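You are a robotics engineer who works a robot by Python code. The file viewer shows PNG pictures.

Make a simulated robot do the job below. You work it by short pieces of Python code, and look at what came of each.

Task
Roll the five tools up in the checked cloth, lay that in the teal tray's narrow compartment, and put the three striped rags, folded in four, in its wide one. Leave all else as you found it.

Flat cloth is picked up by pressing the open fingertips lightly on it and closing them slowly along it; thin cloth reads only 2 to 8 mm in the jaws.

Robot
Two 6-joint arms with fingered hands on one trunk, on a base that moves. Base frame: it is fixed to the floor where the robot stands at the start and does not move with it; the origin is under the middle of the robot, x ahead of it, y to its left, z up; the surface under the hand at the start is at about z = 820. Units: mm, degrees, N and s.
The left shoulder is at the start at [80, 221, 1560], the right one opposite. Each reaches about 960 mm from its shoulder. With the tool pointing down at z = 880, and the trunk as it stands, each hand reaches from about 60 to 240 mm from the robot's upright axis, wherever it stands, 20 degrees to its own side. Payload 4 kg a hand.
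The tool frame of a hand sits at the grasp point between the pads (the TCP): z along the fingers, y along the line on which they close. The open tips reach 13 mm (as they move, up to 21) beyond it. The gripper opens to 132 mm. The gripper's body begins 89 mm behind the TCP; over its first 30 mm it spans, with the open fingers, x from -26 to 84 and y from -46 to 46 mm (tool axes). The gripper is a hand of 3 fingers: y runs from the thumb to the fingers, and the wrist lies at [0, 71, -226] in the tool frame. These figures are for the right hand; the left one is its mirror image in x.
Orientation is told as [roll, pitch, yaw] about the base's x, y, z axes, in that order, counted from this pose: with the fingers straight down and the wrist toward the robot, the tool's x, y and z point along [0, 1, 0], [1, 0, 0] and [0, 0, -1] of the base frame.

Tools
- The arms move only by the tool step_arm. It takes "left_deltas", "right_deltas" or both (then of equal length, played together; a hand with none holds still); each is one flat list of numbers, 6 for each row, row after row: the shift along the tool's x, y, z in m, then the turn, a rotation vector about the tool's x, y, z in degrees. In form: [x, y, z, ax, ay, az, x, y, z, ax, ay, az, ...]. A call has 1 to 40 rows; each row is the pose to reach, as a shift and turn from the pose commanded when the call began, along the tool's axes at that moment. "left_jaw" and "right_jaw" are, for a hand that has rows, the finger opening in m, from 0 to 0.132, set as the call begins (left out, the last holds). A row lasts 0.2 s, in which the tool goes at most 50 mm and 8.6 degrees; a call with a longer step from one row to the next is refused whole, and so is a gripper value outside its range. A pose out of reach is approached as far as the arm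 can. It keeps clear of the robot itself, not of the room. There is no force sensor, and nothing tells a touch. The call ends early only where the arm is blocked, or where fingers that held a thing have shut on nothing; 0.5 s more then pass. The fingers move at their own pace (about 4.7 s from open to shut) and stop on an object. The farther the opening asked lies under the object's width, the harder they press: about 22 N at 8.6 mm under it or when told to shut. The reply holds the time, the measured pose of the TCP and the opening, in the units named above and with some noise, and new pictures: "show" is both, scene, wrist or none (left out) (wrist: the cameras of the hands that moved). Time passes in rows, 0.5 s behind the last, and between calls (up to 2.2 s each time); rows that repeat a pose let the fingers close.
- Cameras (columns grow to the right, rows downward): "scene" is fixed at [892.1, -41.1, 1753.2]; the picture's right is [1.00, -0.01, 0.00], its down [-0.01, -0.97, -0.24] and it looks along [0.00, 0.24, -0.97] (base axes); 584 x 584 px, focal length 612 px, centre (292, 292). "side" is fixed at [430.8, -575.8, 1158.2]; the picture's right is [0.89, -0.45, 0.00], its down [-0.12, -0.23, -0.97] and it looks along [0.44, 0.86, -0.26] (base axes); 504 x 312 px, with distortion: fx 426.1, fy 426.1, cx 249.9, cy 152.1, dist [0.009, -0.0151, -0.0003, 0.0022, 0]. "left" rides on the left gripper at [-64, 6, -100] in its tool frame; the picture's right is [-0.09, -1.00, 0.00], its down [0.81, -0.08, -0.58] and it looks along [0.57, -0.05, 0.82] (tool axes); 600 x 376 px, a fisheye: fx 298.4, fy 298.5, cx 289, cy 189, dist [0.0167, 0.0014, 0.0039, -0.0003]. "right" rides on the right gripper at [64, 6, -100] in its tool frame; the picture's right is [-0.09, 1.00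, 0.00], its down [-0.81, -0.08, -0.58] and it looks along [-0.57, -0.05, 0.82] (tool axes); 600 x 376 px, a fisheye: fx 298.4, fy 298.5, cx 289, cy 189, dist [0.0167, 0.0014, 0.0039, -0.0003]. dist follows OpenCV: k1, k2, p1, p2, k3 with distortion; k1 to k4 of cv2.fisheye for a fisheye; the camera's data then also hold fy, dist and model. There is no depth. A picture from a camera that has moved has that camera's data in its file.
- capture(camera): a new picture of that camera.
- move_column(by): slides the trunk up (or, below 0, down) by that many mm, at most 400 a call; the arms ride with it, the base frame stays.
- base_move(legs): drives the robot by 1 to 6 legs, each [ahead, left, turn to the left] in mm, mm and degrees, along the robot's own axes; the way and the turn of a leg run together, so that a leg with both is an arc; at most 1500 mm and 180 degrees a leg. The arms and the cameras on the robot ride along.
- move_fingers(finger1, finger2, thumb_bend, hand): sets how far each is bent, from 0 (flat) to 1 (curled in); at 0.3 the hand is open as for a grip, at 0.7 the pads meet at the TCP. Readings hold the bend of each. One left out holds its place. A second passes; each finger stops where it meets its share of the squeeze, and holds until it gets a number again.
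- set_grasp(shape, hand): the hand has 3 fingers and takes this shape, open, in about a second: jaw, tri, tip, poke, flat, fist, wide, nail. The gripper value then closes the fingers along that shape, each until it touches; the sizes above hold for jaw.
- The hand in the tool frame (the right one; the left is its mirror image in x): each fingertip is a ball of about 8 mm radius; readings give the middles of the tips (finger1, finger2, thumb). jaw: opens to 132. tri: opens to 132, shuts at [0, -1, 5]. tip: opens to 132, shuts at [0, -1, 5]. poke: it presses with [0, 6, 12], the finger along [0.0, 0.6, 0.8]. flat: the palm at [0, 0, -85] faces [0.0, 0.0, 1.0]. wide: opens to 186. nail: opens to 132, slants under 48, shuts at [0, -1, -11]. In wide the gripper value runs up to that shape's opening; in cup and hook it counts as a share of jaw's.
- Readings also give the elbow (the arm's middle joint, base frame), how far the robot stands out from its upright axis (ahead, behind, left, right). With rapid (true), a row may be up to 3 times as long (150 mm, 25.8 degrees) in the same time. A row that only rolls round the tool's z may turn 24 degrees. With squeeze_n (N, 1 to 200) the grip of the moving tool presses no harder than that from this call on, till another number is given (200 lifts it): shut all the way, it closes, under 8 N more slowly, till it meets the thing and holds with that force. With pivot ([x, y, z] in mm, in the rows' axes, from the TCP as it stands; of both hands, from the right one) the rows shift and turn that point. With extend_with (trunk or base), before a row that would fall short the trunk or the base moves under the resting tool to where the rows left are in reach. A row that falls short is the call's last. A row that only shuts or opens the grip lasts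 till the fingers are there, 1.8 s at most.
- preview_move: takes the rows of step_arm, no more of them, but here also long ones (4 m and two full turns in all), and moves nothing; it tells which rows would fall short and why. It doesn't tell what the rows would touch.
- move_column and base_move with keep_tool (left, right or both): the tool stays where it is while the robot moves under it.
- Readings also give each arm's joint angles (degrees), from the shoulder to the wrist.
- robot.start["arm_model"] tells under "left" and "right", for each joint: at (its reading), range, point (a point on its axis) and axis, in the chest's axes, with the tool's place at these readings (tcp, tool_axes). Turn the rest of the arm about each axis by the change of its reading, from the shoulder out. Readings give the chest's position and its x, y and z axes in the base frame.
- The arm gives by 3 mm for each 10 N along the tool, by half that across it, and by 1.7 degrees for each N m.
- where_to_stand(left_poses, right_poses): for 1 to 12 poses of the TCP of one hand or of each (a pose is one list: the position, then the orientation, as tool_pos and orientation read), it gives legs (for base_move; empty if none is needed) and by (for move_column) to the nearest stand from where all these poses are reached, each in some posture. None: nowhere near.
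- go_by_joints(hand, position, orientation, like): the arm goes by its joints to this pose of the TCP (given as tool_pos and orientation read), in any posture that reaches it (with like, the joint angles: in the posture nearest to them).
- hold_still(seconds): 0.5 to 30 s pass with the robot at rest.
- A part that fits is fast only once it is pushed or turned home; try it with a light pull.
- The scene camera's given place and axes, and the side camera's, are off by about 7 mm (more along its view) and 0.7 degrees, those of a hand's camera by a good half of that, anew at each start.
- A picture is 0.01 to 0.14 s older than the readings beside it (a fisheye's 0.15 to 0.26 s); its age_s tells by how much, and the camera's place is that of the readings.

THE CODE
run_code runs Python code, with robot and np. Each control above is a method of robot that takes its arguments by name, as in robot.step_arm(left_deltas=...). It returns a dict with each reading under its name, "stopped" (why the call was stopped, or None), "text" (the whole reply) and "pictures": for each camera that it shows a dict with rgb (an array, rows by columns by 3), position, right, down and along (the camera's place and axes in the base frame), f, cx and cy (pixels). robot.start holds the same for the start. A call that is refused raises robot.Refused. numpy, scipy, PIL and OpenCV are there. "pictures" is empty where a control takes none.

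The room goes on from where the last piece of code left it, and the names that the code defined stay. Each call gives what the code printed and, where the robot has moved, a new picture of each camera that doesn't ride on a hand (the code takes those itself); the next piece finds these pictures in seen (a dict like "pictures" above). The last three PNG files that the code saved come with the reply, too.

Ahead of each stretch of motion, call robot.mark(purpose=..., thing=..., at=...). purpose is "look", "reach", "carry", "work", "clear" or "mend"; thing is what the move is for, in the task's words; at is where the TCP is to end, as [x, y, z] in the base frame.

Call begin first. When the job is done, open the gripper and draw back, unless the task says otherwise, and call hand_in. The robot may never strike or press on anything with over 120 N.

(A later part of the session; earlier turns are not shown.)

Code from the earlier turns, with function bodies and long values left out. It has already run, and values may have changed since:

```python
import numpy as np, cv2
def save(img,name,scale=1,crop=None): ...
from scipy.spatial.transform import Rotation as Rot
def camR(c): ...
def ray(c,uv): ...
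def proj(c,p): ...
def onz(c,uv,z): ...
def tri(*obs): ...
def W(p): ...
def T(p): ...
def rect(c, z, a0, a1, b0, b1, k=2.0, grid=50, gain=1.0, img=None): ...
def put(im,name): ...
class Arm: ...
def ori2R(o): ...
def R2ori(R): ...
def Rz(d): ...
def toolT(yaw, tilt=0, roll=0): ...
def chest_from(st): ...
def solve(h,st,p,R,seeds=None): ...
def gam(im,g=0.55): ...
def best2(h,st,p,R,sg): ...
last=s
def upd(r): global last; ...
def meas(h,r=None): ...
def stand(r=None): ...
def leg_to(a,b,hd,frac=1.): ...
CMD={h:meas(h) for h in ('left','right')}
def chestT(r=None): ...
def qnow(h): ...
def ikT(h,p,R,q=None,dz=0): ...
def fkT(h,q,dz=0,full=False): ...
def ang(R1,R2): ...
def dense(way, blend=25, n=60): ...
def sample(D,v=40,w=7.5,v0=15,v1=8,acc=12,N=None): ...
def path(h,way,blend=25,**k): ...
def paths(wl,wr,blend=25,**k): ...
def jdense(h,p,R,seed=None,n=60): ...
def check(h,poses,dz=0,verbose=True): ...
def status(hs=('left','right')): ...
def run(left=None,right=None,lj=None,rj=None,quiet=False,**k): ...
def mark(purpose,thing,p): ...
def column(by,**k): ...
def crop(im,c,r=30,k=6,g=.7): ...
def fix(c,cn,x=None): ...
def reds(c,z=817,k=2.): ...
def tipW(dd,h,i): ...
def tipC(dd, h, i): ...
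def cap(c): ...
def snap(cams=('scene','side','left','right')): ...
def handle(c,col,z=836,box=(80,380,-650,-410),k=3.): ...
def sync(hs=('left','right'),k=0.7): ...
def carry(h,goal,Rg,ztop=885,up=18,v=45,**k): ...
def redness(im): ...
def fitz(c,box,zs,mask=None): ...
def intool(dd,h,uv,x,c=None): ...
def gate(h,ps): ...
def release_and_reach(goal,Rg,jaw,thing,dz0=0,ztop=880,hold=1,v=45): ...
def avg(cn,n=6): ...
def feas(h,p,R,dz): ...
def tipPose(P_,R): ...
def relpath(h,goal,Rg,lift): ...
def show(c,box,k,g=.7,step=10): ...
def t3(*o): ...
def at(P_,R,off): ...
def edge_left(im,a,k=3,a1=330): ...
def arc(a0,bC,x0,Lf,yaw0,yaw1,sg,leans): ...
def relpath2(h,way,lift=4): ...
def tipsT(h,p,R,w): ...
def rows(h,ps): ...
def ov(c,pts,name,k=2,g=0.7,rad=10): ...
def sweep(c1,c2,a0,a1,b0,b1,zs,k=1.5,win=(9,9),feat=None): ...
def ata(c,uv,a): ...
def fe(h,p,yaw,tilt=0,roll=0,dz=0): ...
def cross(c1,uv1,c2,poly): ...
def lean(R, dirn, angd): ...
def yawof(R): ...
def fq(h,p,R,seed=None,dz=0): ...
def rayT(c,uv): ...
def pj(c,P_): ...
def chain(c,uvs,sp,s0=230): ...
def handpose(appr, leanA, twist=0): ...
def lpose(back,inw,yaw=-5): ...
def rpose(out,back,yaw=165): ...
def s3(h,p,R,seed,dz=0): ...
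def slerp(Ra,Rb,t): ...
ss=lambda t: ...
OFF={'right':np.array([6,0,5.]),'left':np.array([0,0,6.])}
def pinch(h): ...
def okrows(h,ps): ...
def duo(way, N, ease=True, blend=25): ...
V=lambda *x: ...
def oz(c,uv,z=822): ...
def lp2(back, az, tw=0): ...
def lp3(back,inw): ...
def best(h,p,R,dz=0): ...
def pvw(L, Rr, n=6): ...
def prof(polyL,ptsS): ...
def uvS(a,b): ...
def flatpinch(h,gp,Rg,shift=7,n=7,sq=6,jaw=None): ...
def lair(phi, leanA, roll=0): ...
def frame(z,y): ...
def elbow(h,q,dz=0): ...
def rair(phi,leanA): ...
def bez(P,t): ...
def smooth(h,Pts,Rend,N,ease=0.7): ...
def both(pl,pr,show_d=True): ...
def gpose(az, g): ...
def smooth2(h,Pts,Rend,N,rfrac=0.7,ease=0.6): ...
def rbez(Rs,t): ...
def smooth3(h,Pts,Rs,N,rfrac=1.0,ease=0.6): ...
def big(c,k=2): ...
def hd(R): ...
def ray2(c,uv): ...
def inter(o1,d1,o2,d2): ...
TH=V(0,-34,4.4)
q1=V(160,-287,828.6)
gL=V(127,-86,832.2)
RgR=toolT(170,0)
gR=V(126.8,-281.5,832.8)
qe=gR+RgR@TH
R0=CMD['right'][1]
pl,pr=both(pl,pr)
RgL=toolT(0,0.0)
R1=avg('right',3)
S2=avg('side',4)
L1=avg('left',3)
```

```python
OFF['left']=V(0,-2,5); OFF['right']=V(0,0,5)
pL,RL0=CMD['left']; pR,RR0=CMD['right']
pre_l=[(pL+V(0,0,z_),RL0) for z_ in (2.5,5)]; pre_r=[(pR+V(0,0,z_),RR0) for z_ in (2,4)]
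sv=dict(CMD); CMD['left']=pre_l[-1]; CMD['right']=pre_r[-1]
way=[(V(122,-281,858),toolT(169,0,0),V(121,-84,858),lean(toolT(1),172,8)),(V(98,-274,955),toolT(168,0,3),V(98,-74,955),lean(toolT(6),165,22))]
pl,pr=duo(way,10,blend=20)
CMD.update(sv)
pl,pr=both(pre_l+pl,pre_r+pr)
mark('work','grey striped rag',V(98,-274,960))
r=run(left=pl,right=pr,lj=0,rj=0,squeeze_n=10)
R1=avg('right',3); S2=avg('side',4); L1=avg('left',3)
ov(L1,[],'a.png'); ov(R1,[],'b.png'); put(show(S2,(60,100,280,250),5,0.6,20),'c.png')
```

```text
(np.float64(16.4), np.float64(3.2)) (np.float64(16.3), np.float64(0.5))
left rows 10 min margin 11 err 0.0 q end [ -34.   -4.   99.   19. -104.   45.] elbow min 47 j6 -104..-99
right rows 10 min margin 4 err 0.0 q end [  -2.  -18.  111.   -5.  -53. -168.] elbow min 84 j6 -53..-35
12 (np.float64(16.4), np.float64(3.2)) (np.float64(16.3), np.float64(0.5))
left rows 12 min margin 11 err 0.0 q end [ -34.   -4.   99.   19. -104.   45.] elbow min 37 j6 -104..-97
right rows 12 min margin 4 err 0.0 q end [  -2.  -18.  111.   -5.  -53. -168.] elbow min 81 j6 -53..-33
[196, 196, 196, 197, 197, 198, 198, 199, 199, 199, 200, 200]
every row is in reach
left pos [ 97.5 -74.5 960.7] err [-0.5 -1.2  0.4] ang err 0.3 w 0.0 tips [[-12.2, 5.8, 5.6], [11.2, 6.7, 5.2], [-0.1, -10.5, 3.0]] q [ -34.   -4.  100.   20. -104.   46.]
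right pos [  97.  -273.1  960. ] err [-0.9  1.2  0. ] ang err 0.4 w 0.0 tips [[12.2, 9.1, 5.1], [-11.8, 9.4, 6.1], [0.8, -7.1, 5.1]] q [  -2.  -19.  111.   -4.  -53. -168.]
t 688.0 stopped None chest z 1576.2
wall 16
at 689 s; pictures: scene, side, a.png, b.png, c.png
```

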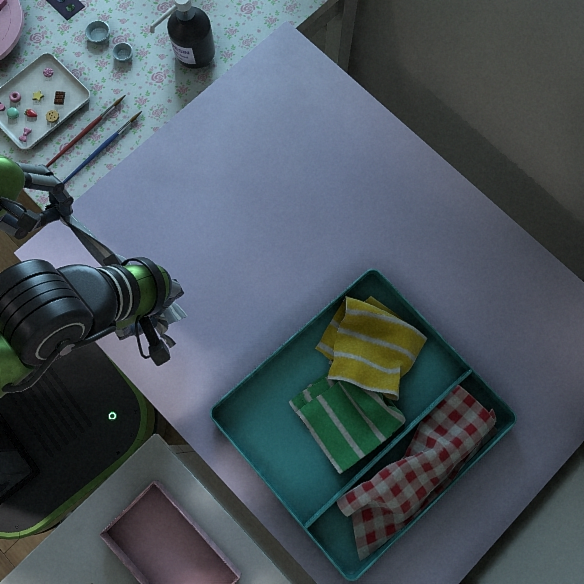

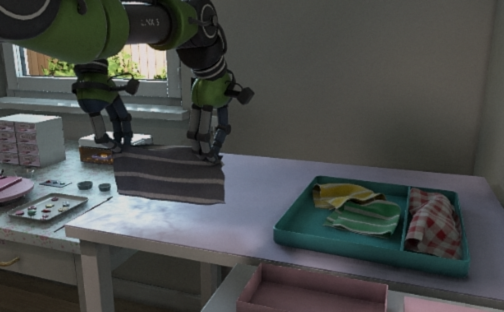

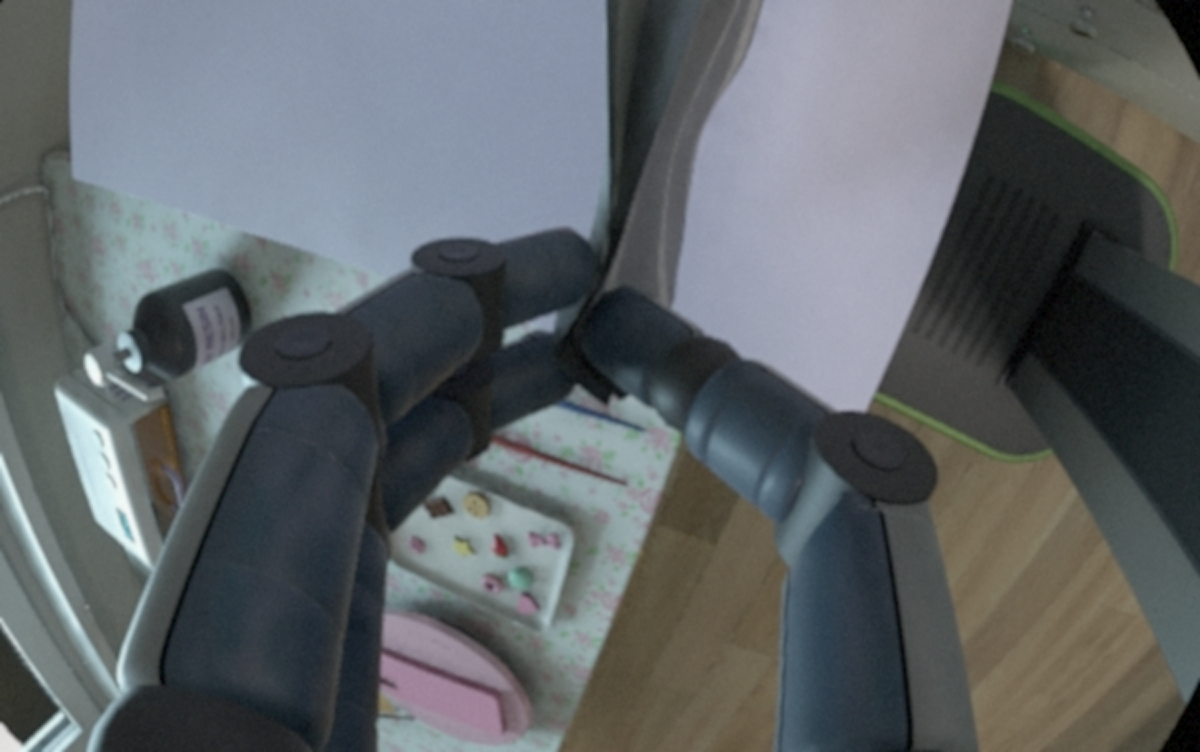

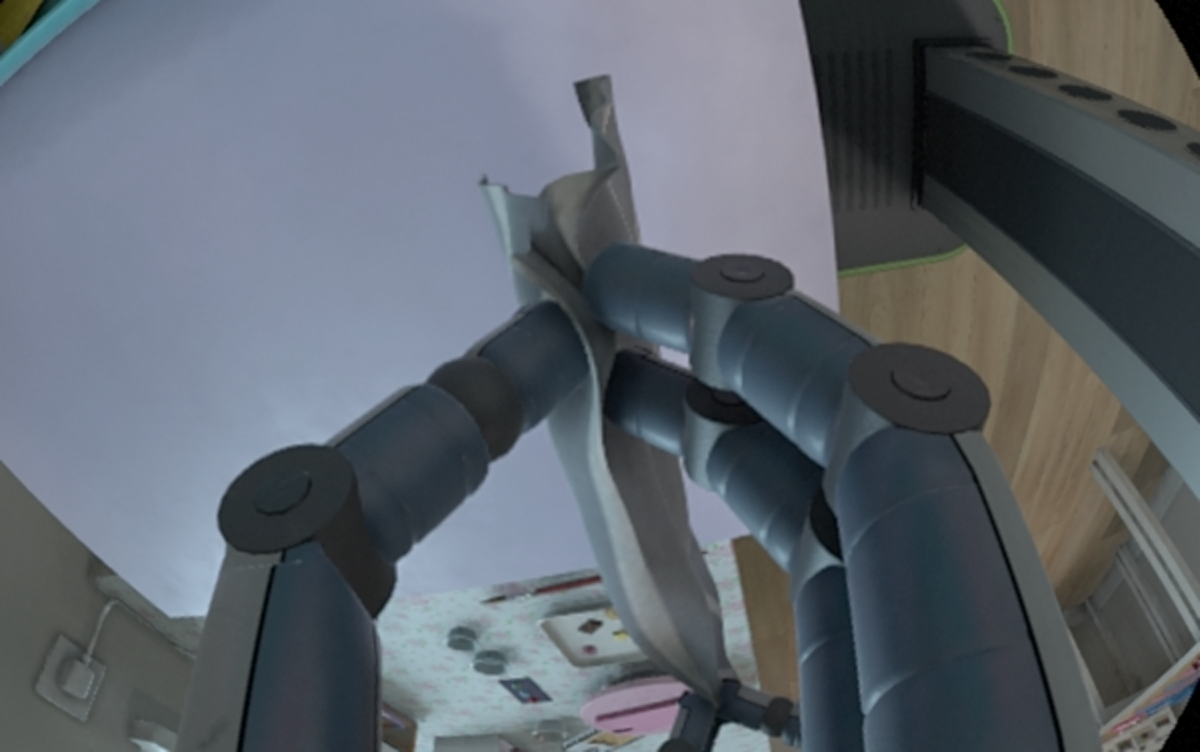

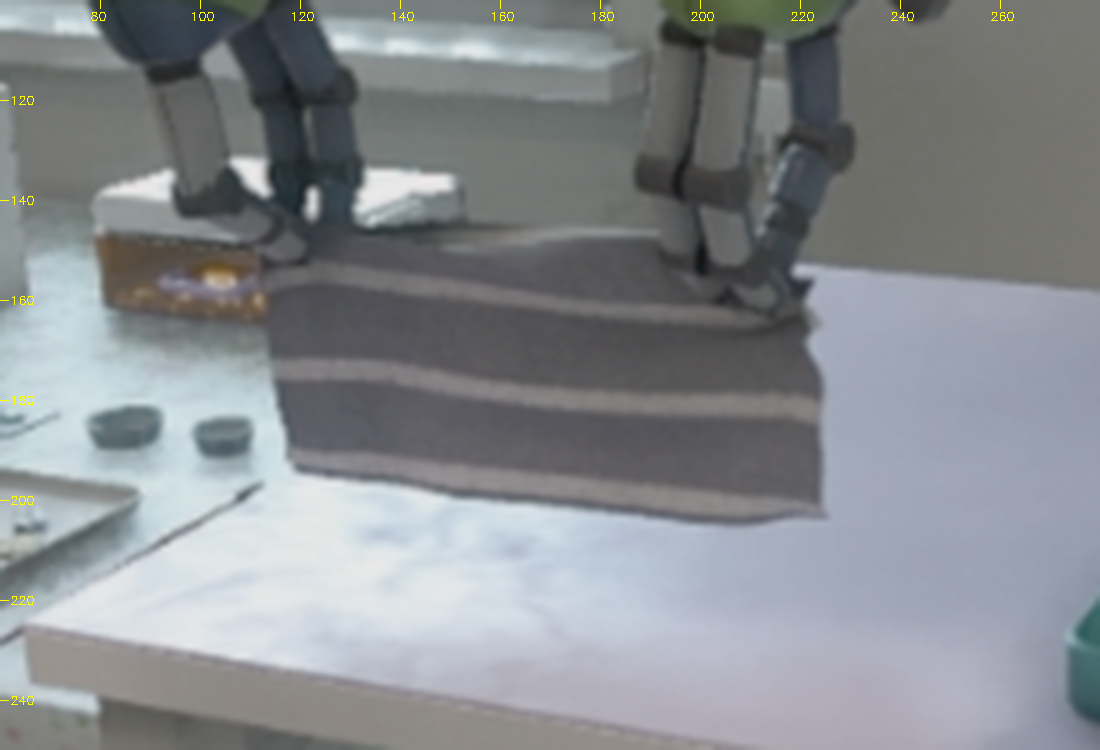

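```python
RLe=lean(toolT(10),160,20); RRe=toolT(157,0,5)
RLf=lean(toolT(2),175,4); RRf=toolT(170,0,0)
bR,bL=-268,-67
way=[(V(20,-270,946),toolT(162,0,4),V(20,-69,946),RLe),(V(-34,bR,938),RRe,V(-34,bL,938),RLe),(V(-38,bR,896),RRe,V(-38,bL,896),RLe),(V(35,bR,886),toolT(163,0,3),V(35,bL,886),slerp(RLe,RLf,0.3)),(V(100,bR,852),toolT(167,0,1),V(100,bL,852),slerp(RLe,RLf,0.7)),(V(150,bR,835),RRf,V(150,bL,835),RLf)]
pl,pr=duo(way,27,blend=16)
pl,pr=both(pl,pr)
mark('work','grey striped rag',V(150,bR,840))
r=run(left=pl,right=pr)
R1=avg('right',3); S2=avg('side',4); L1=avg('left',3)
ov(L1,[],'a.png'); ov(R1,[],'b.png'); put(show(S2,(60,130,280,250),5,0.6,20),'c.png')
```

```text
(np.float64(17.6), np.float64(1.6)) (np.float64(17.5), np.float64(1.5))
left rows 27 min margin 11 err 0.0 q end [-26.  22.  44.  19. -97.  30.] elbow min 44 j6 -104..-88
right rows 27 min margin 5 err 0.0 q end [  -6.   -6.   79.  -12.  -35. -162.] elbow min 79 j6 -52..-35
27 (np.float64(17.6), np.float64(1.6)) (np.float64(17.5), np.float64(1.5))
left rows 27 min margin 11 err 0.0 q end [-26.  22.  44.  19. -97.  30.] elbow min 44 j6 -104..-88
right rows 27 min margin 5 err 0.0 q end [  -6.   -6.   79.  -12.  -35. -162.] elbow min 79 j6 -52..-35
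[200, 200, 200, 200, 201, 201, 201, 201, 201, 201, 201, 201, 201, 201, 201, 201, 201, 201, 201, 201, 201, 201, 201, 201, 201, 201, 201]
every row is in reach
left pos [151.8 -68.4 841.1] err [ 0.2 -1.5  1. ] ang err 0.2 w 0.0 tips [[-11.9, 4.0, 6.1], [13.1, 4.3, 4.7], [-0.6, -10.1, 4.0]] q [-26.  20.  47.  20. -98.  31.]
right pos [ 150.1 -266.6  840.3] err [0.1 1.4 0.3] ang err 0.5 w 0.0 tips [[12.2, 9.1, 5.1], [-11.8, 9.4, 6.1], [0.8, -7.1, 5.1]] q [  -6.   -7.   80.  -12.  -35. -162.]
t 694.8 stopped None chest z 1576.2
wall 28
at 695 s; pictures: scene, side, a.png, b.png, c.png
```

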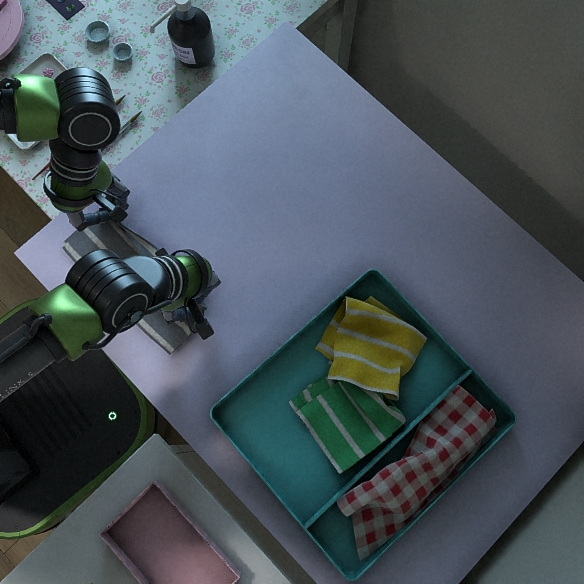

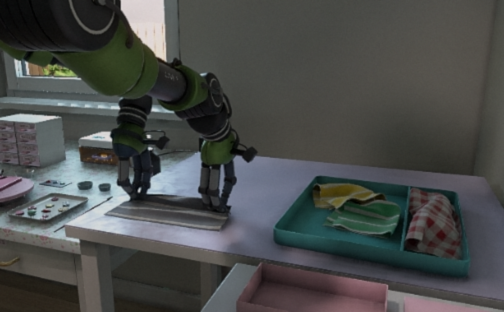

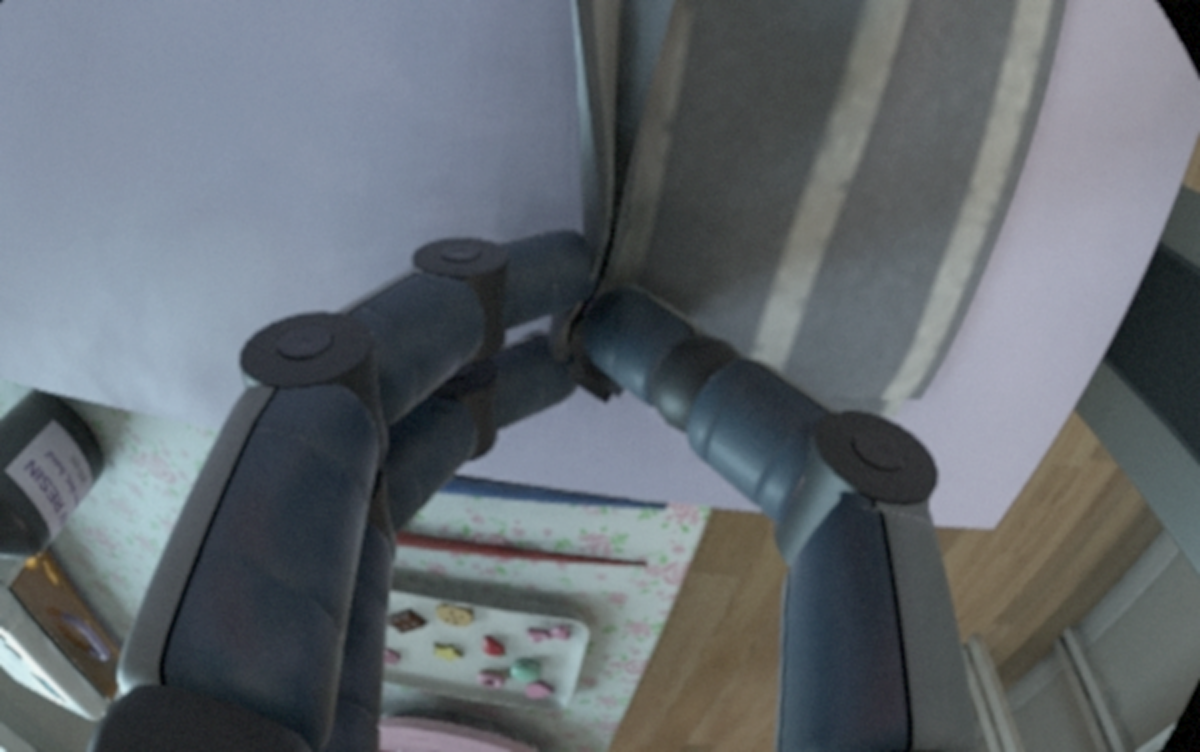

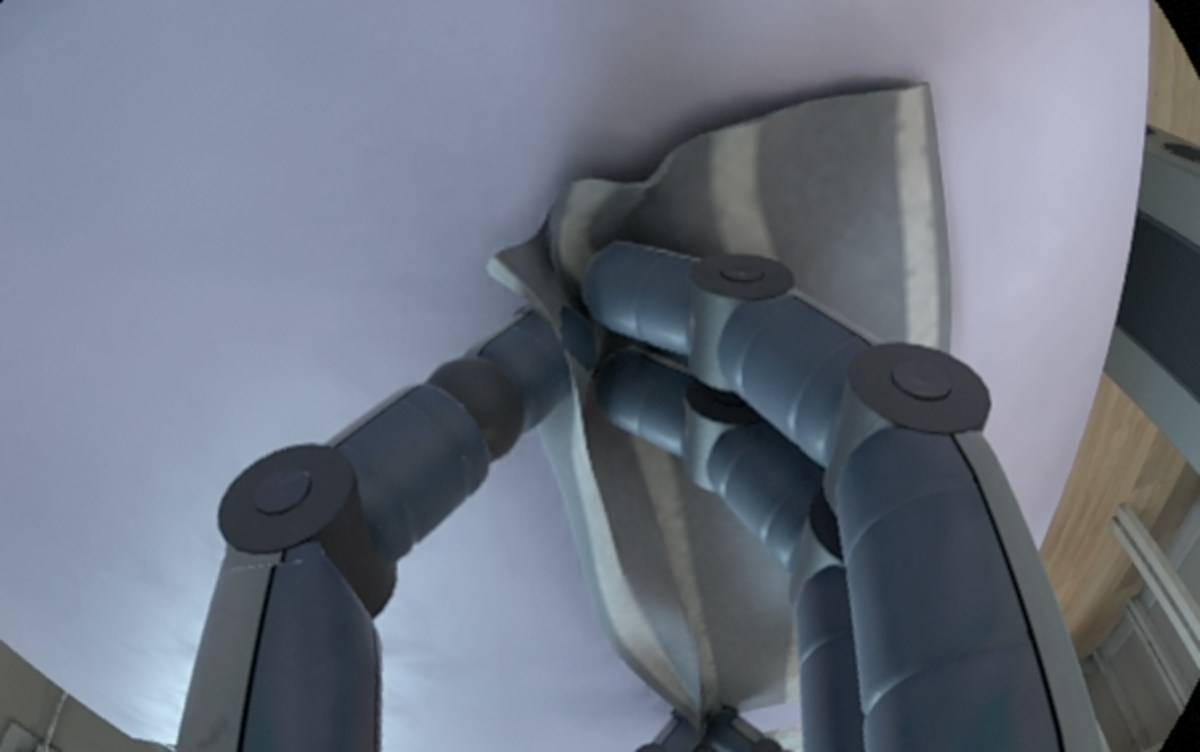

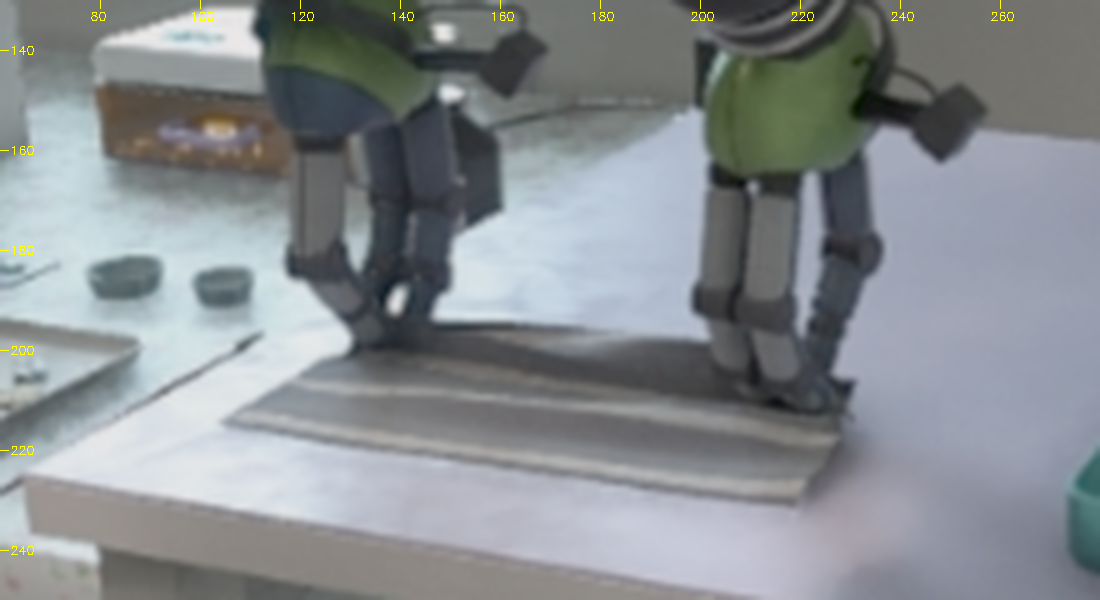

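```python
pL,RL0=CMD['left']; pR,RR0=CMD['right']
Rg=toolT(90,0); gp=V(95,-168,835)
pl=[(pL+V(d_,0,z_),slerp(RL0,lean(toolT(2),175,12),i/5)) for i,(d_,z_) in enumerate(((1,0),(4,0.5),(11,1),(20,2),(30,4),(38,10)))]
pr=[(pR+V(d_,0,z_),RR0) for d_,z_ in ((1,0),(4,0),(11,0),(20,0.5),(31,2),(41,8))]
pr+=sample(dense([pr[-1],(V(194,-262,880),toolT(162,0)),(V(145,-210,895),toolT(120,0)),(gp+V(0,0,42),Rg)],25),v=20,w=7.5,v0=10,v1=6,acc=5)
pl+=sample(dense([pl[-1],(V(194,-58,885),lean(toolT(8),172,18)),(V(190,0,925),lean(toolT(35),168,25)),(V(200,45,945),lean(toolT(55),170,25))],20),v=17,w=6,v0=10,v1=6,acc=5)
print(len(pl),len(pr))
pl,pr=both(pl,pr)
mark('clear','grey striped rag',gp+V(0,0,42))
r=run(left=pl,right=pr,lj=28,rj=60)
L1=avg('left',3); R1=avg('right',4); S2=avg('side',5); S1=avg('scene',3)
put(rect(L1,824,20,220,-320,-10,3.6,20,1.2),'a.png')
put(rect(R1,824,20,220,-320,-10,3.6,20,1.2),'b.png')
put(show(S2,(80,150,250,240),6.5,0.6,10),'c.png')
```

```text
18 20
20 (np.float64(16.3), np.float64(5.9)) (np.float64(15.7), np.float64(7.1))
left rows 20 min margin 18 err 0.0 q end [ -5.  -5.  95.  36. -86.  56.] elbow min 45 j6 -97..-86
right rows 20 min margin 10 err 0.0 q end [-31.  -0.  80. -36. -98. -63.] elbow min 75 j6 -98..-35
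[201, 201, 201, 201, 201, 201, 201, 202, 203, 206, 210, 214, 219, 225, 233, 241, 246, 248, 246, 246]
every row is in reach
left pos [199.7  44.5 944.8] err [-0.3 -0.5 -0.2] ang err 0.1 w 27.8 tips [[-12.8, 22.2, 5.4], [11.8, 21.6, 4.3], [0.3, -22.8, 4.2]] q [ -6.  -6.  96.  36. -85.  56.]
right pos [  95.5 -167.   877.3] err [0.5 1.  0.3] ang err 0.2 w 60.5 tips [[12.3, 37.5, 5.1], [-12.3, 38.2, 5.4], [0.6, -39.3, 3.9]] q [-31.  -1.  81. -36. -98. -63.]
t 699.2 stopped None chest z 1576.2
wall 10
at 699 s; pictures: scene, side, a.png, b.png, c.png
```

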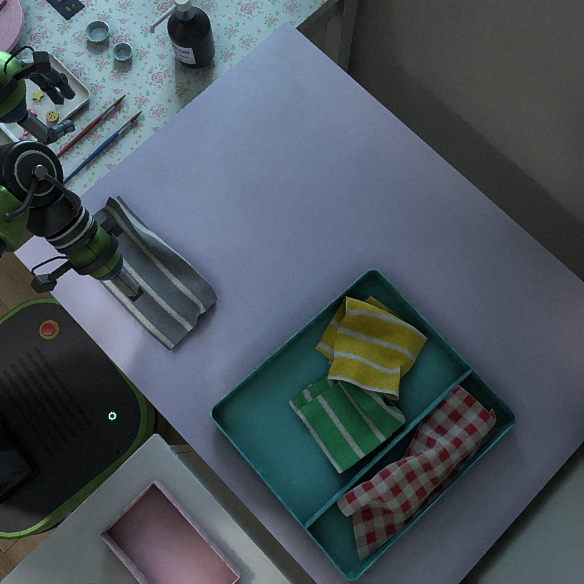

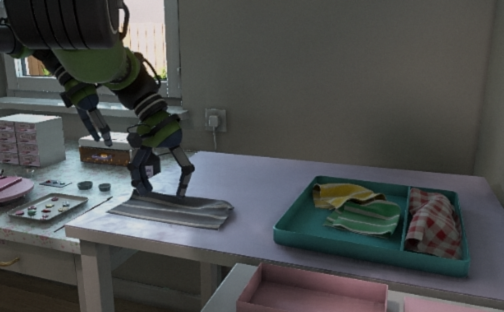

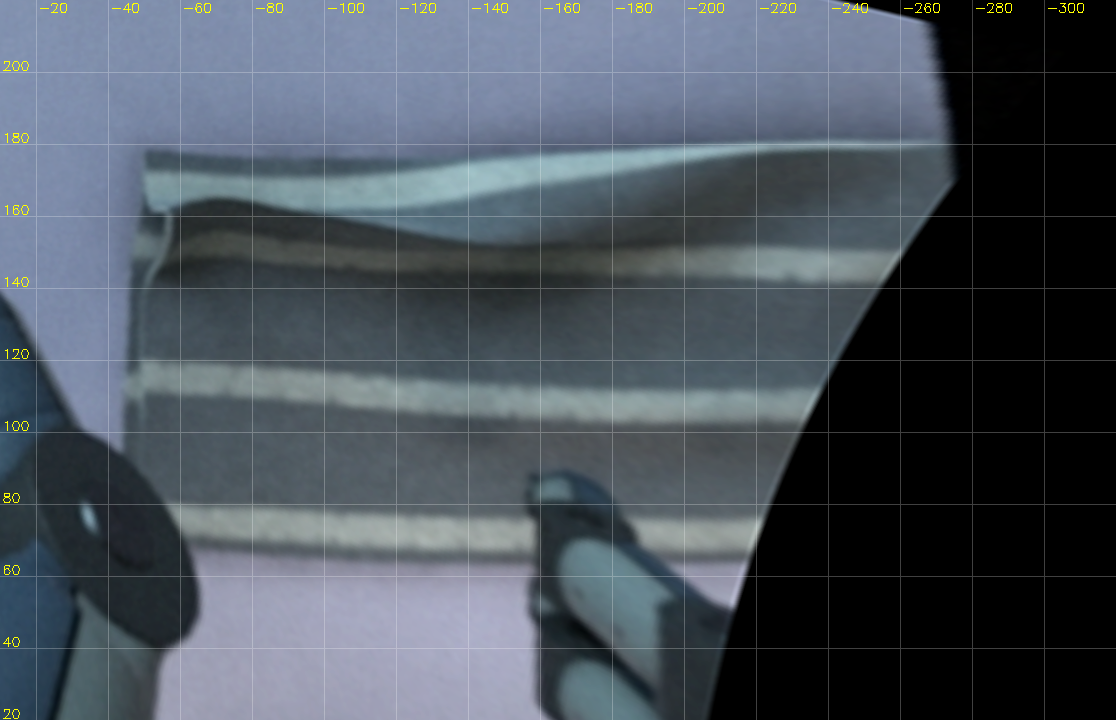

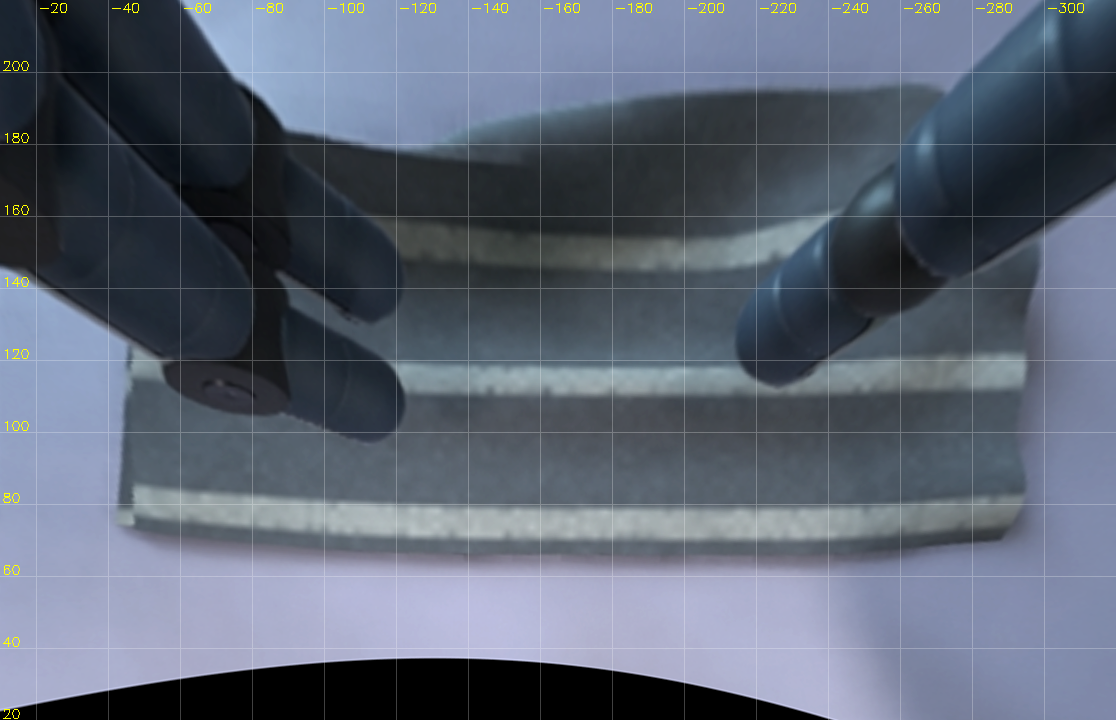

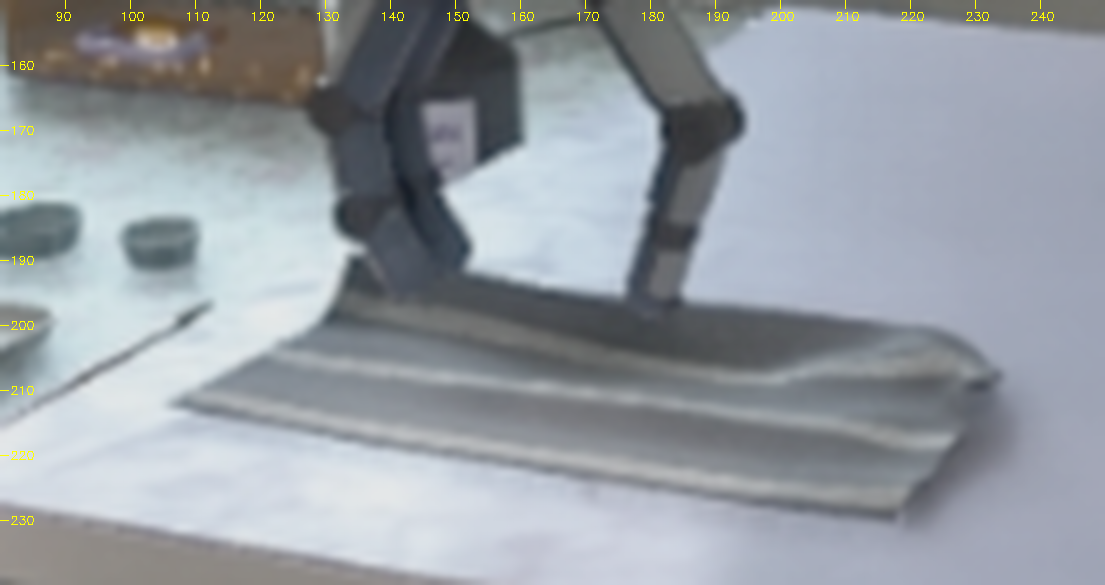

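```python
Rg=toolT(90,0.0); gp=V(108,-169,833.8)
pr=path('right',[(gp+V(0,0,10),Rg),(gp,Rg)],blend=6,v=12,w=5,v0=8,v1=2.5,acc=5); gate('right',pr)
mark('reach','grey striped rag',gp)
run(right=pr,rj=64)
p,Rm=meas('right'); print(Rot.from_matrix(CMD['right'][1].T@Rm).as_rotvec(degrees=True).round(2),[(p+Rm@np.array(t_)).round(1) for t_ in last['right_fingertips']])
```

```text
right rows 6 min margin 18 err 0.0 q end [-30.   5.  67. -36. -91. -59.] elbow min 67 j6 -97..-91
right pos [ 108.5 -167.2  835.4] err [0.5 1.8 1.6] ang err 0.3 w 64.0 tips [[12.1, 40.4, 4.5], [-11.6, 40.6, 4.7], [-0.3, -40.5, 4.5]] q [-30.   4.  68. -36. -91. -59.]
t 700.7 stopped None chest z 1576.3
wall 3
[-0.2 -0.2 -0.1] [array([  96.3, -126.8,  831. ]), array([ 120. , -126.5,  830.9]), array([ 108.9, -207.7,  830.8])]
at 701 s; pictures: scene, side
```

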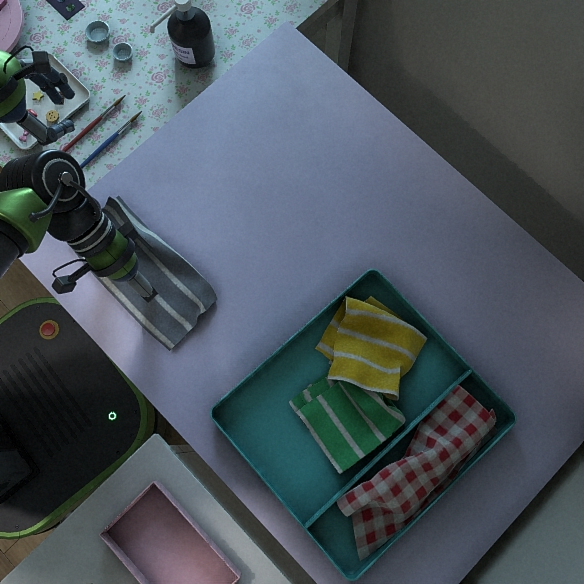

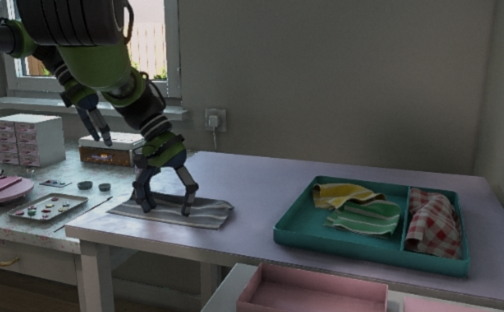

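```python
gp=V(108,-169,833.5)
r=run(right=[(gp,Rg)]*13,rj=0,squeeze_n=7)
R1=avg('right',4); S2=avg('side',5); L1=avg('left',3)
ov(R1,[],'a.png'); ov(L1,[],'b.png'); put(show(S2,(100,150,250,240),7,0.6,10),'c.png')
```

```text
right pos [ 109.  -166.9  836.4] err [1.  2.1 2.9] ang err 0.3 w 0.0 tips [[11.6, 10.8, 5.8], [-11.9, 10.5, 6.2], [-0.1, -8.3, 4.8]] q [-30.   4.  68. -36. -91. -59.]
t 706.5 stopped None chest z 1576.2
wall 22
at 707 s; pictures: scene, side, a.png, b.png, c.png
```

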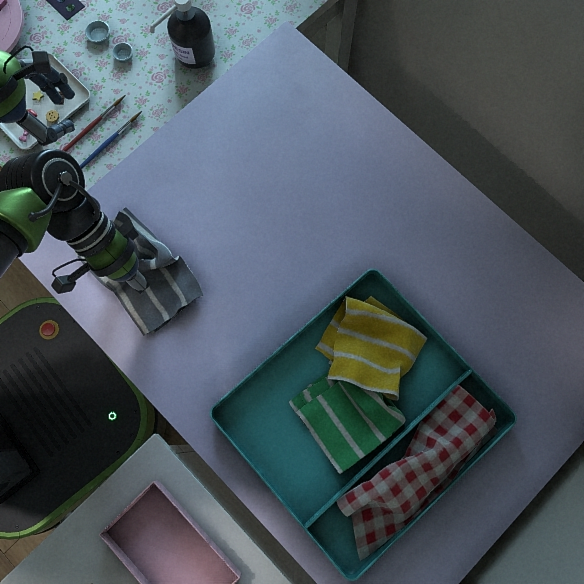

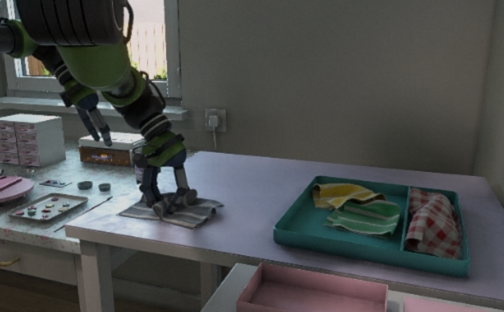

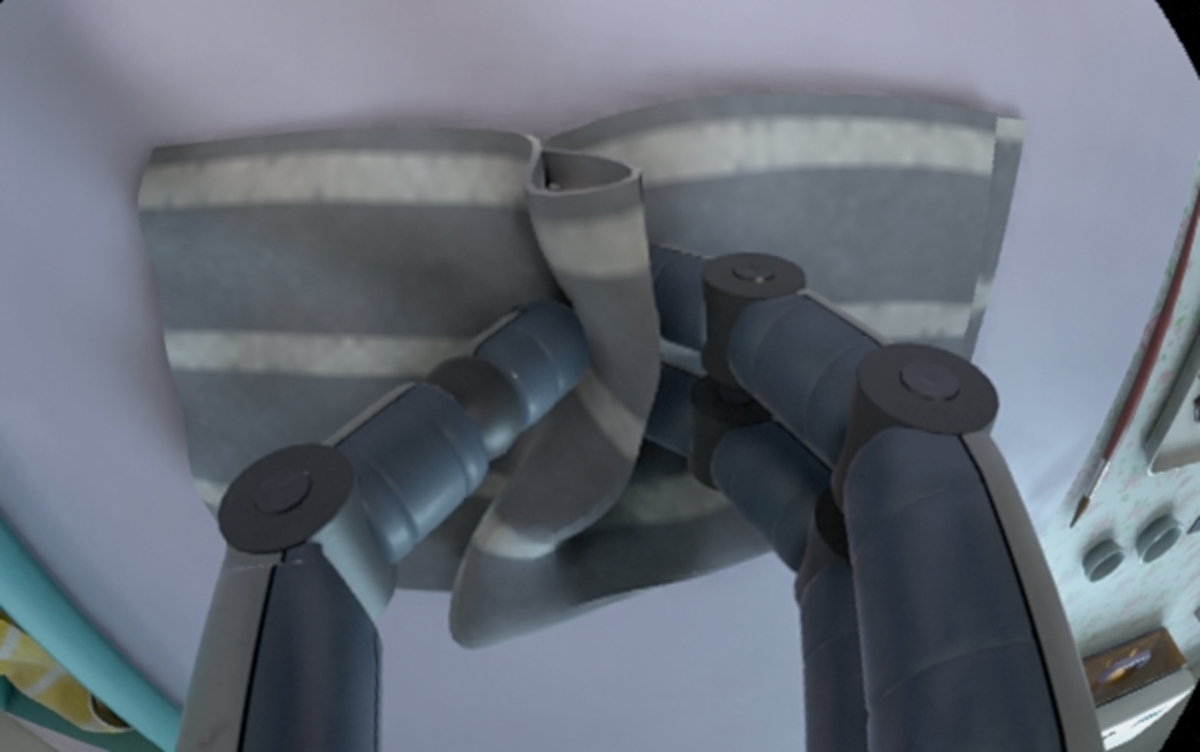

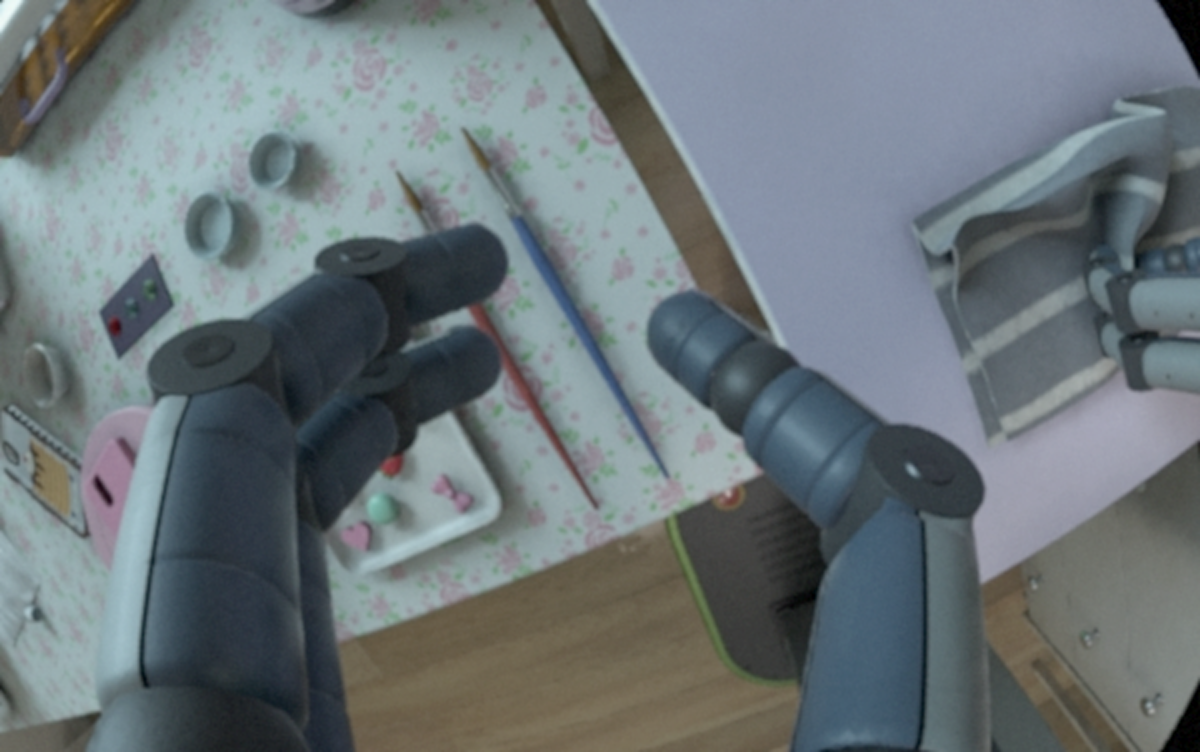

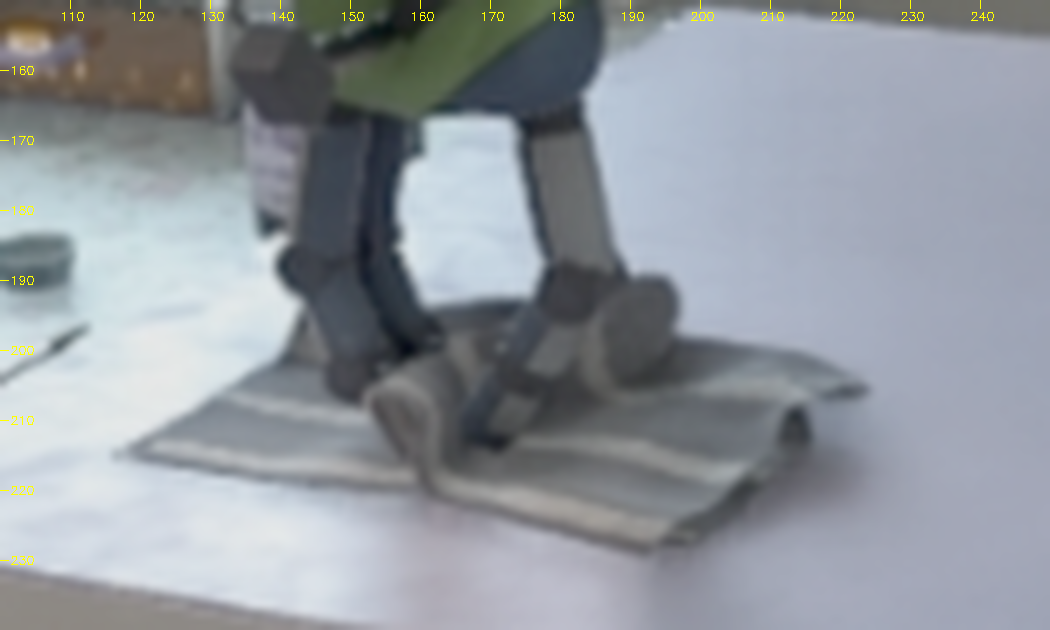

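```python
p0,R0=CMD['right']
Rt=toolT(90,-5,3)
pr=[(p0+V(0,0,2),R0),(p0+V(0,0,4),R0)]
pr+=sample(dense([pr[-1],(p0+V(0,-1,35),toolT(90,-2,1)),(p0+V(0,-6,100),Rt)],15),v=16,v0=4,v1=6,acc=4); gate('right',pr)
mark('work','grey striped rag',pr[-1][0])
r=run(right=pr,rj=0,squeeze_n=9)
R1=avg('right',3); S1=avg('scene',3); S2=avg('side',5); L1=avg('left',3)
ov(R1,[],'a.png'); ov(L1,[],'b.png'); put(show(S2,(100,120,230,240),8,0.6,10),'c.png')
```

```text
right rows 11 min margin 14 err 0.0 q end [ -27.   -3.   94.  -34. -101.  -70.] elbow min 67 j6 -101..-91
right pos [ 107.6 -173.7  933.9] err [-0.4  1.3  0.4] ang err 0.2 w 0.0 tips [[11.6, 10.8, 5.8], [-11.9, 10.5, 6.2], [0.2, -7.7, 5.1]] q [ -28.   -4.   95.  -34. -101.  -70.]
t 709.2 stopped None chest z 1576.2
wall 12
at 709 s; pictures: scene, side, a.png, b.png, c.png
```

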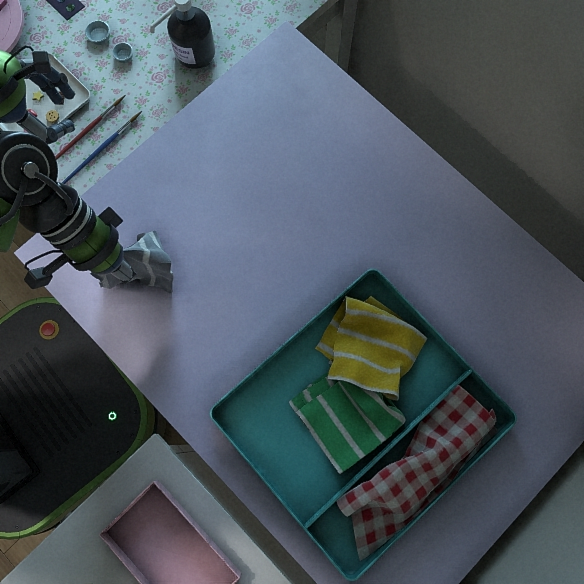

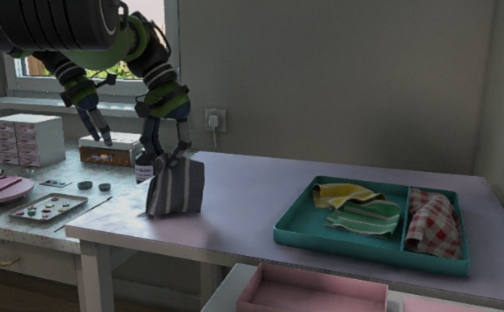

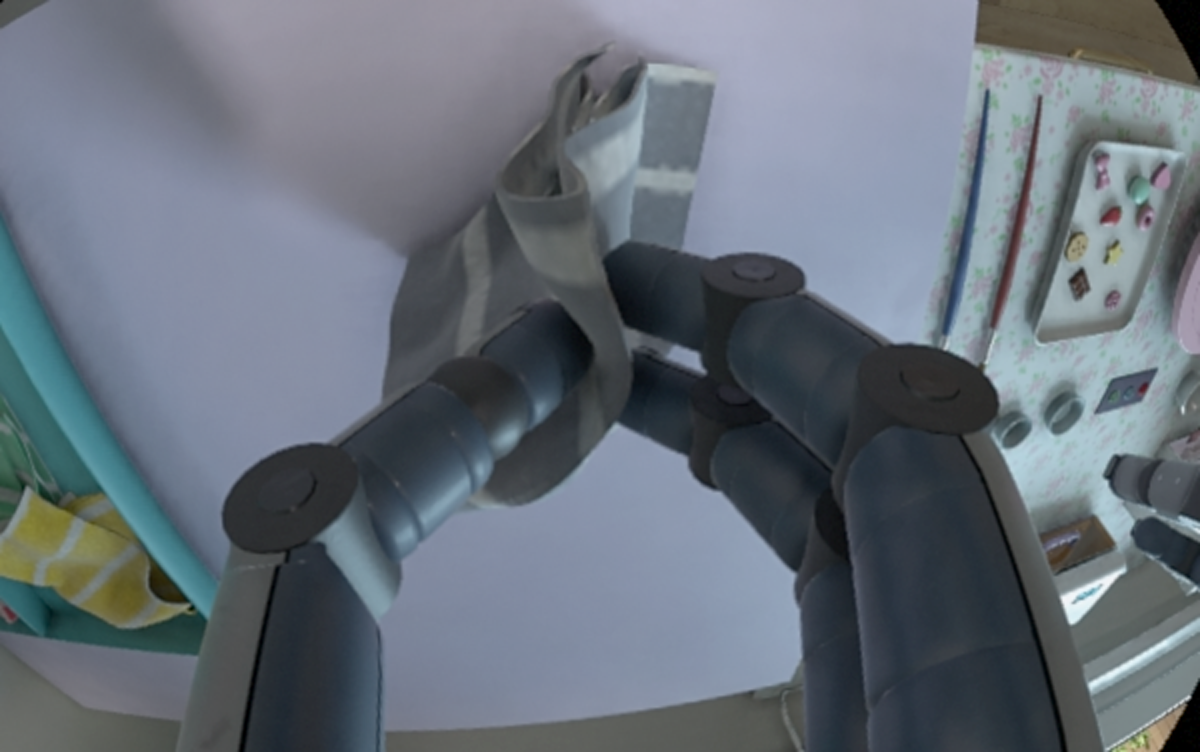

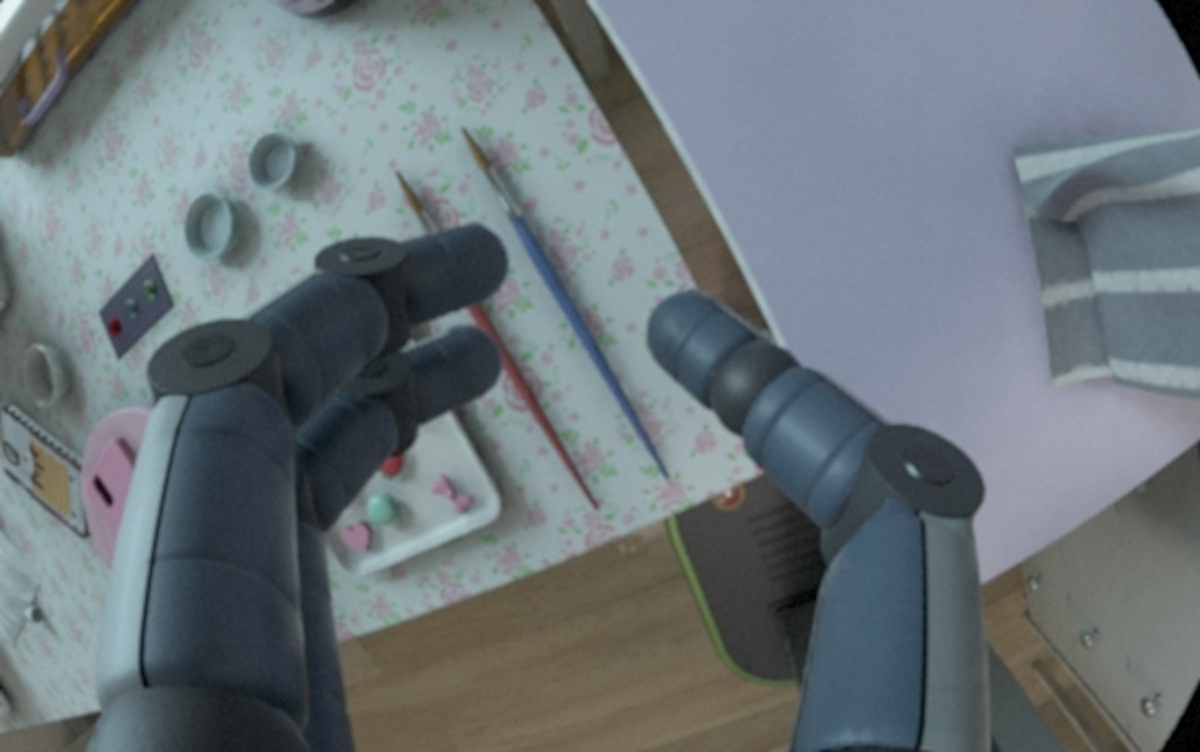

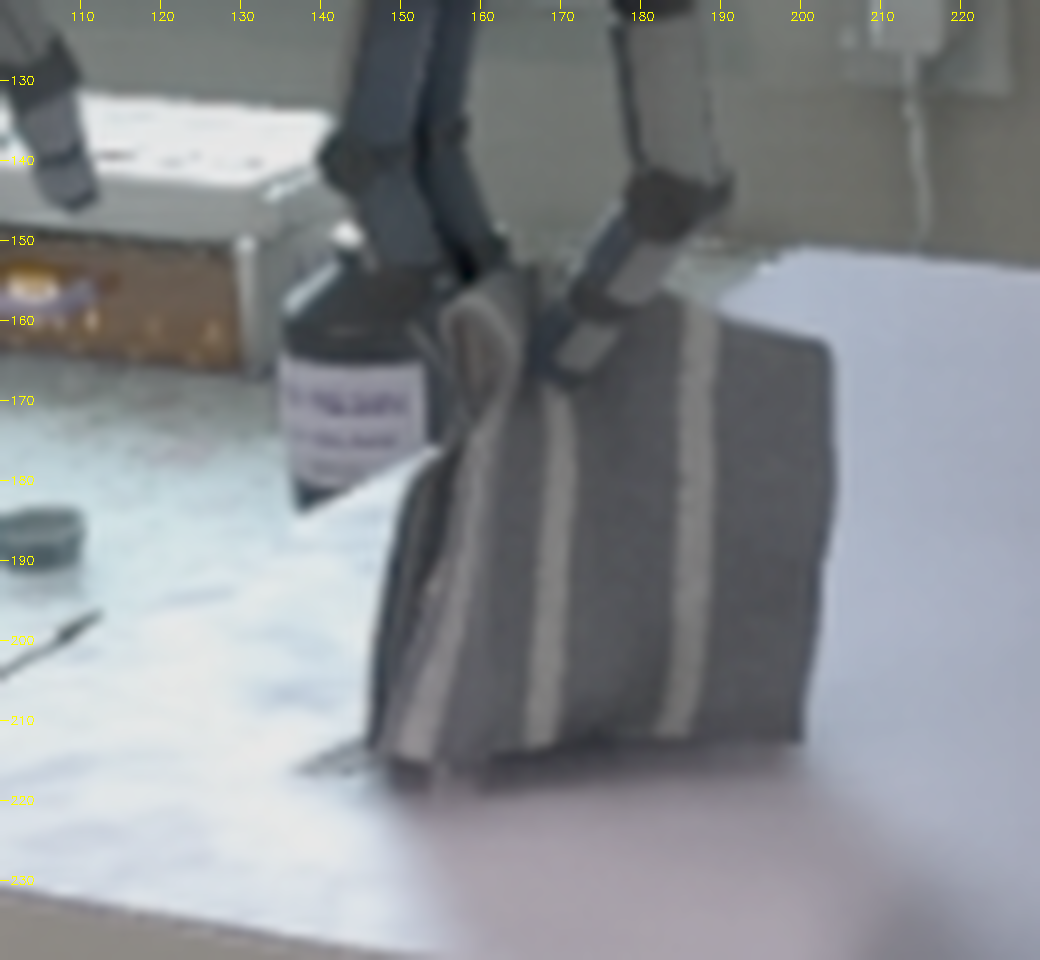

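```python
R1=avg('right',8); S1=avg('scene',8); S2=avg('side',10); L1=avg('left',6)
put(show(R1,(225,10,375,190),6.2,0.5,10),'a.png'); put(show(S2,(130,145,210,228),13,0.45,5),'b.png'); put(show(S1,(85,215,190,305),10.5,0.6,10),'c.png')
print('inner L corner',oz(R1,(357.5,36),821.5),oz(L1,(527,191),821.5),oz(S2,(137,216),821.5))
print('outer L corner',t3((R1,(322,31)),(L1,(556,188))))
print('outer R corner',t3((R1,(305,23)),(S2,(153.5,215))),t3((R1,(305,23)),(S2,(155,219))))
print('loop top',t3((R1,(270,99)),(S2,(160,156))))
print('far L',t3((L1,(508,78)),(S1,(153,232))))
```

```text
inner L corner [  79.9 -114.4  821.5] [  77.3 -116.2  821.5] [  80.7 -114.3  821.5]
outer L corner (array([  72.4, -140.6,  836. ]), [0.9, 0.9])
outer R corner (array([  69.9, -154.6,  833.4]), [4.4, 4.4]) (array([  71.8, -154.5,  824.2]), [5.8, 5.8])
loop top (array([  71.2, -178.2,  953.4]), [2.0, 2.0])
far L (array([ 176.6, -135.1,  825. ]), [0.1, 0.1])
at 709 s; pictures: a.png, b.png, c.png
```

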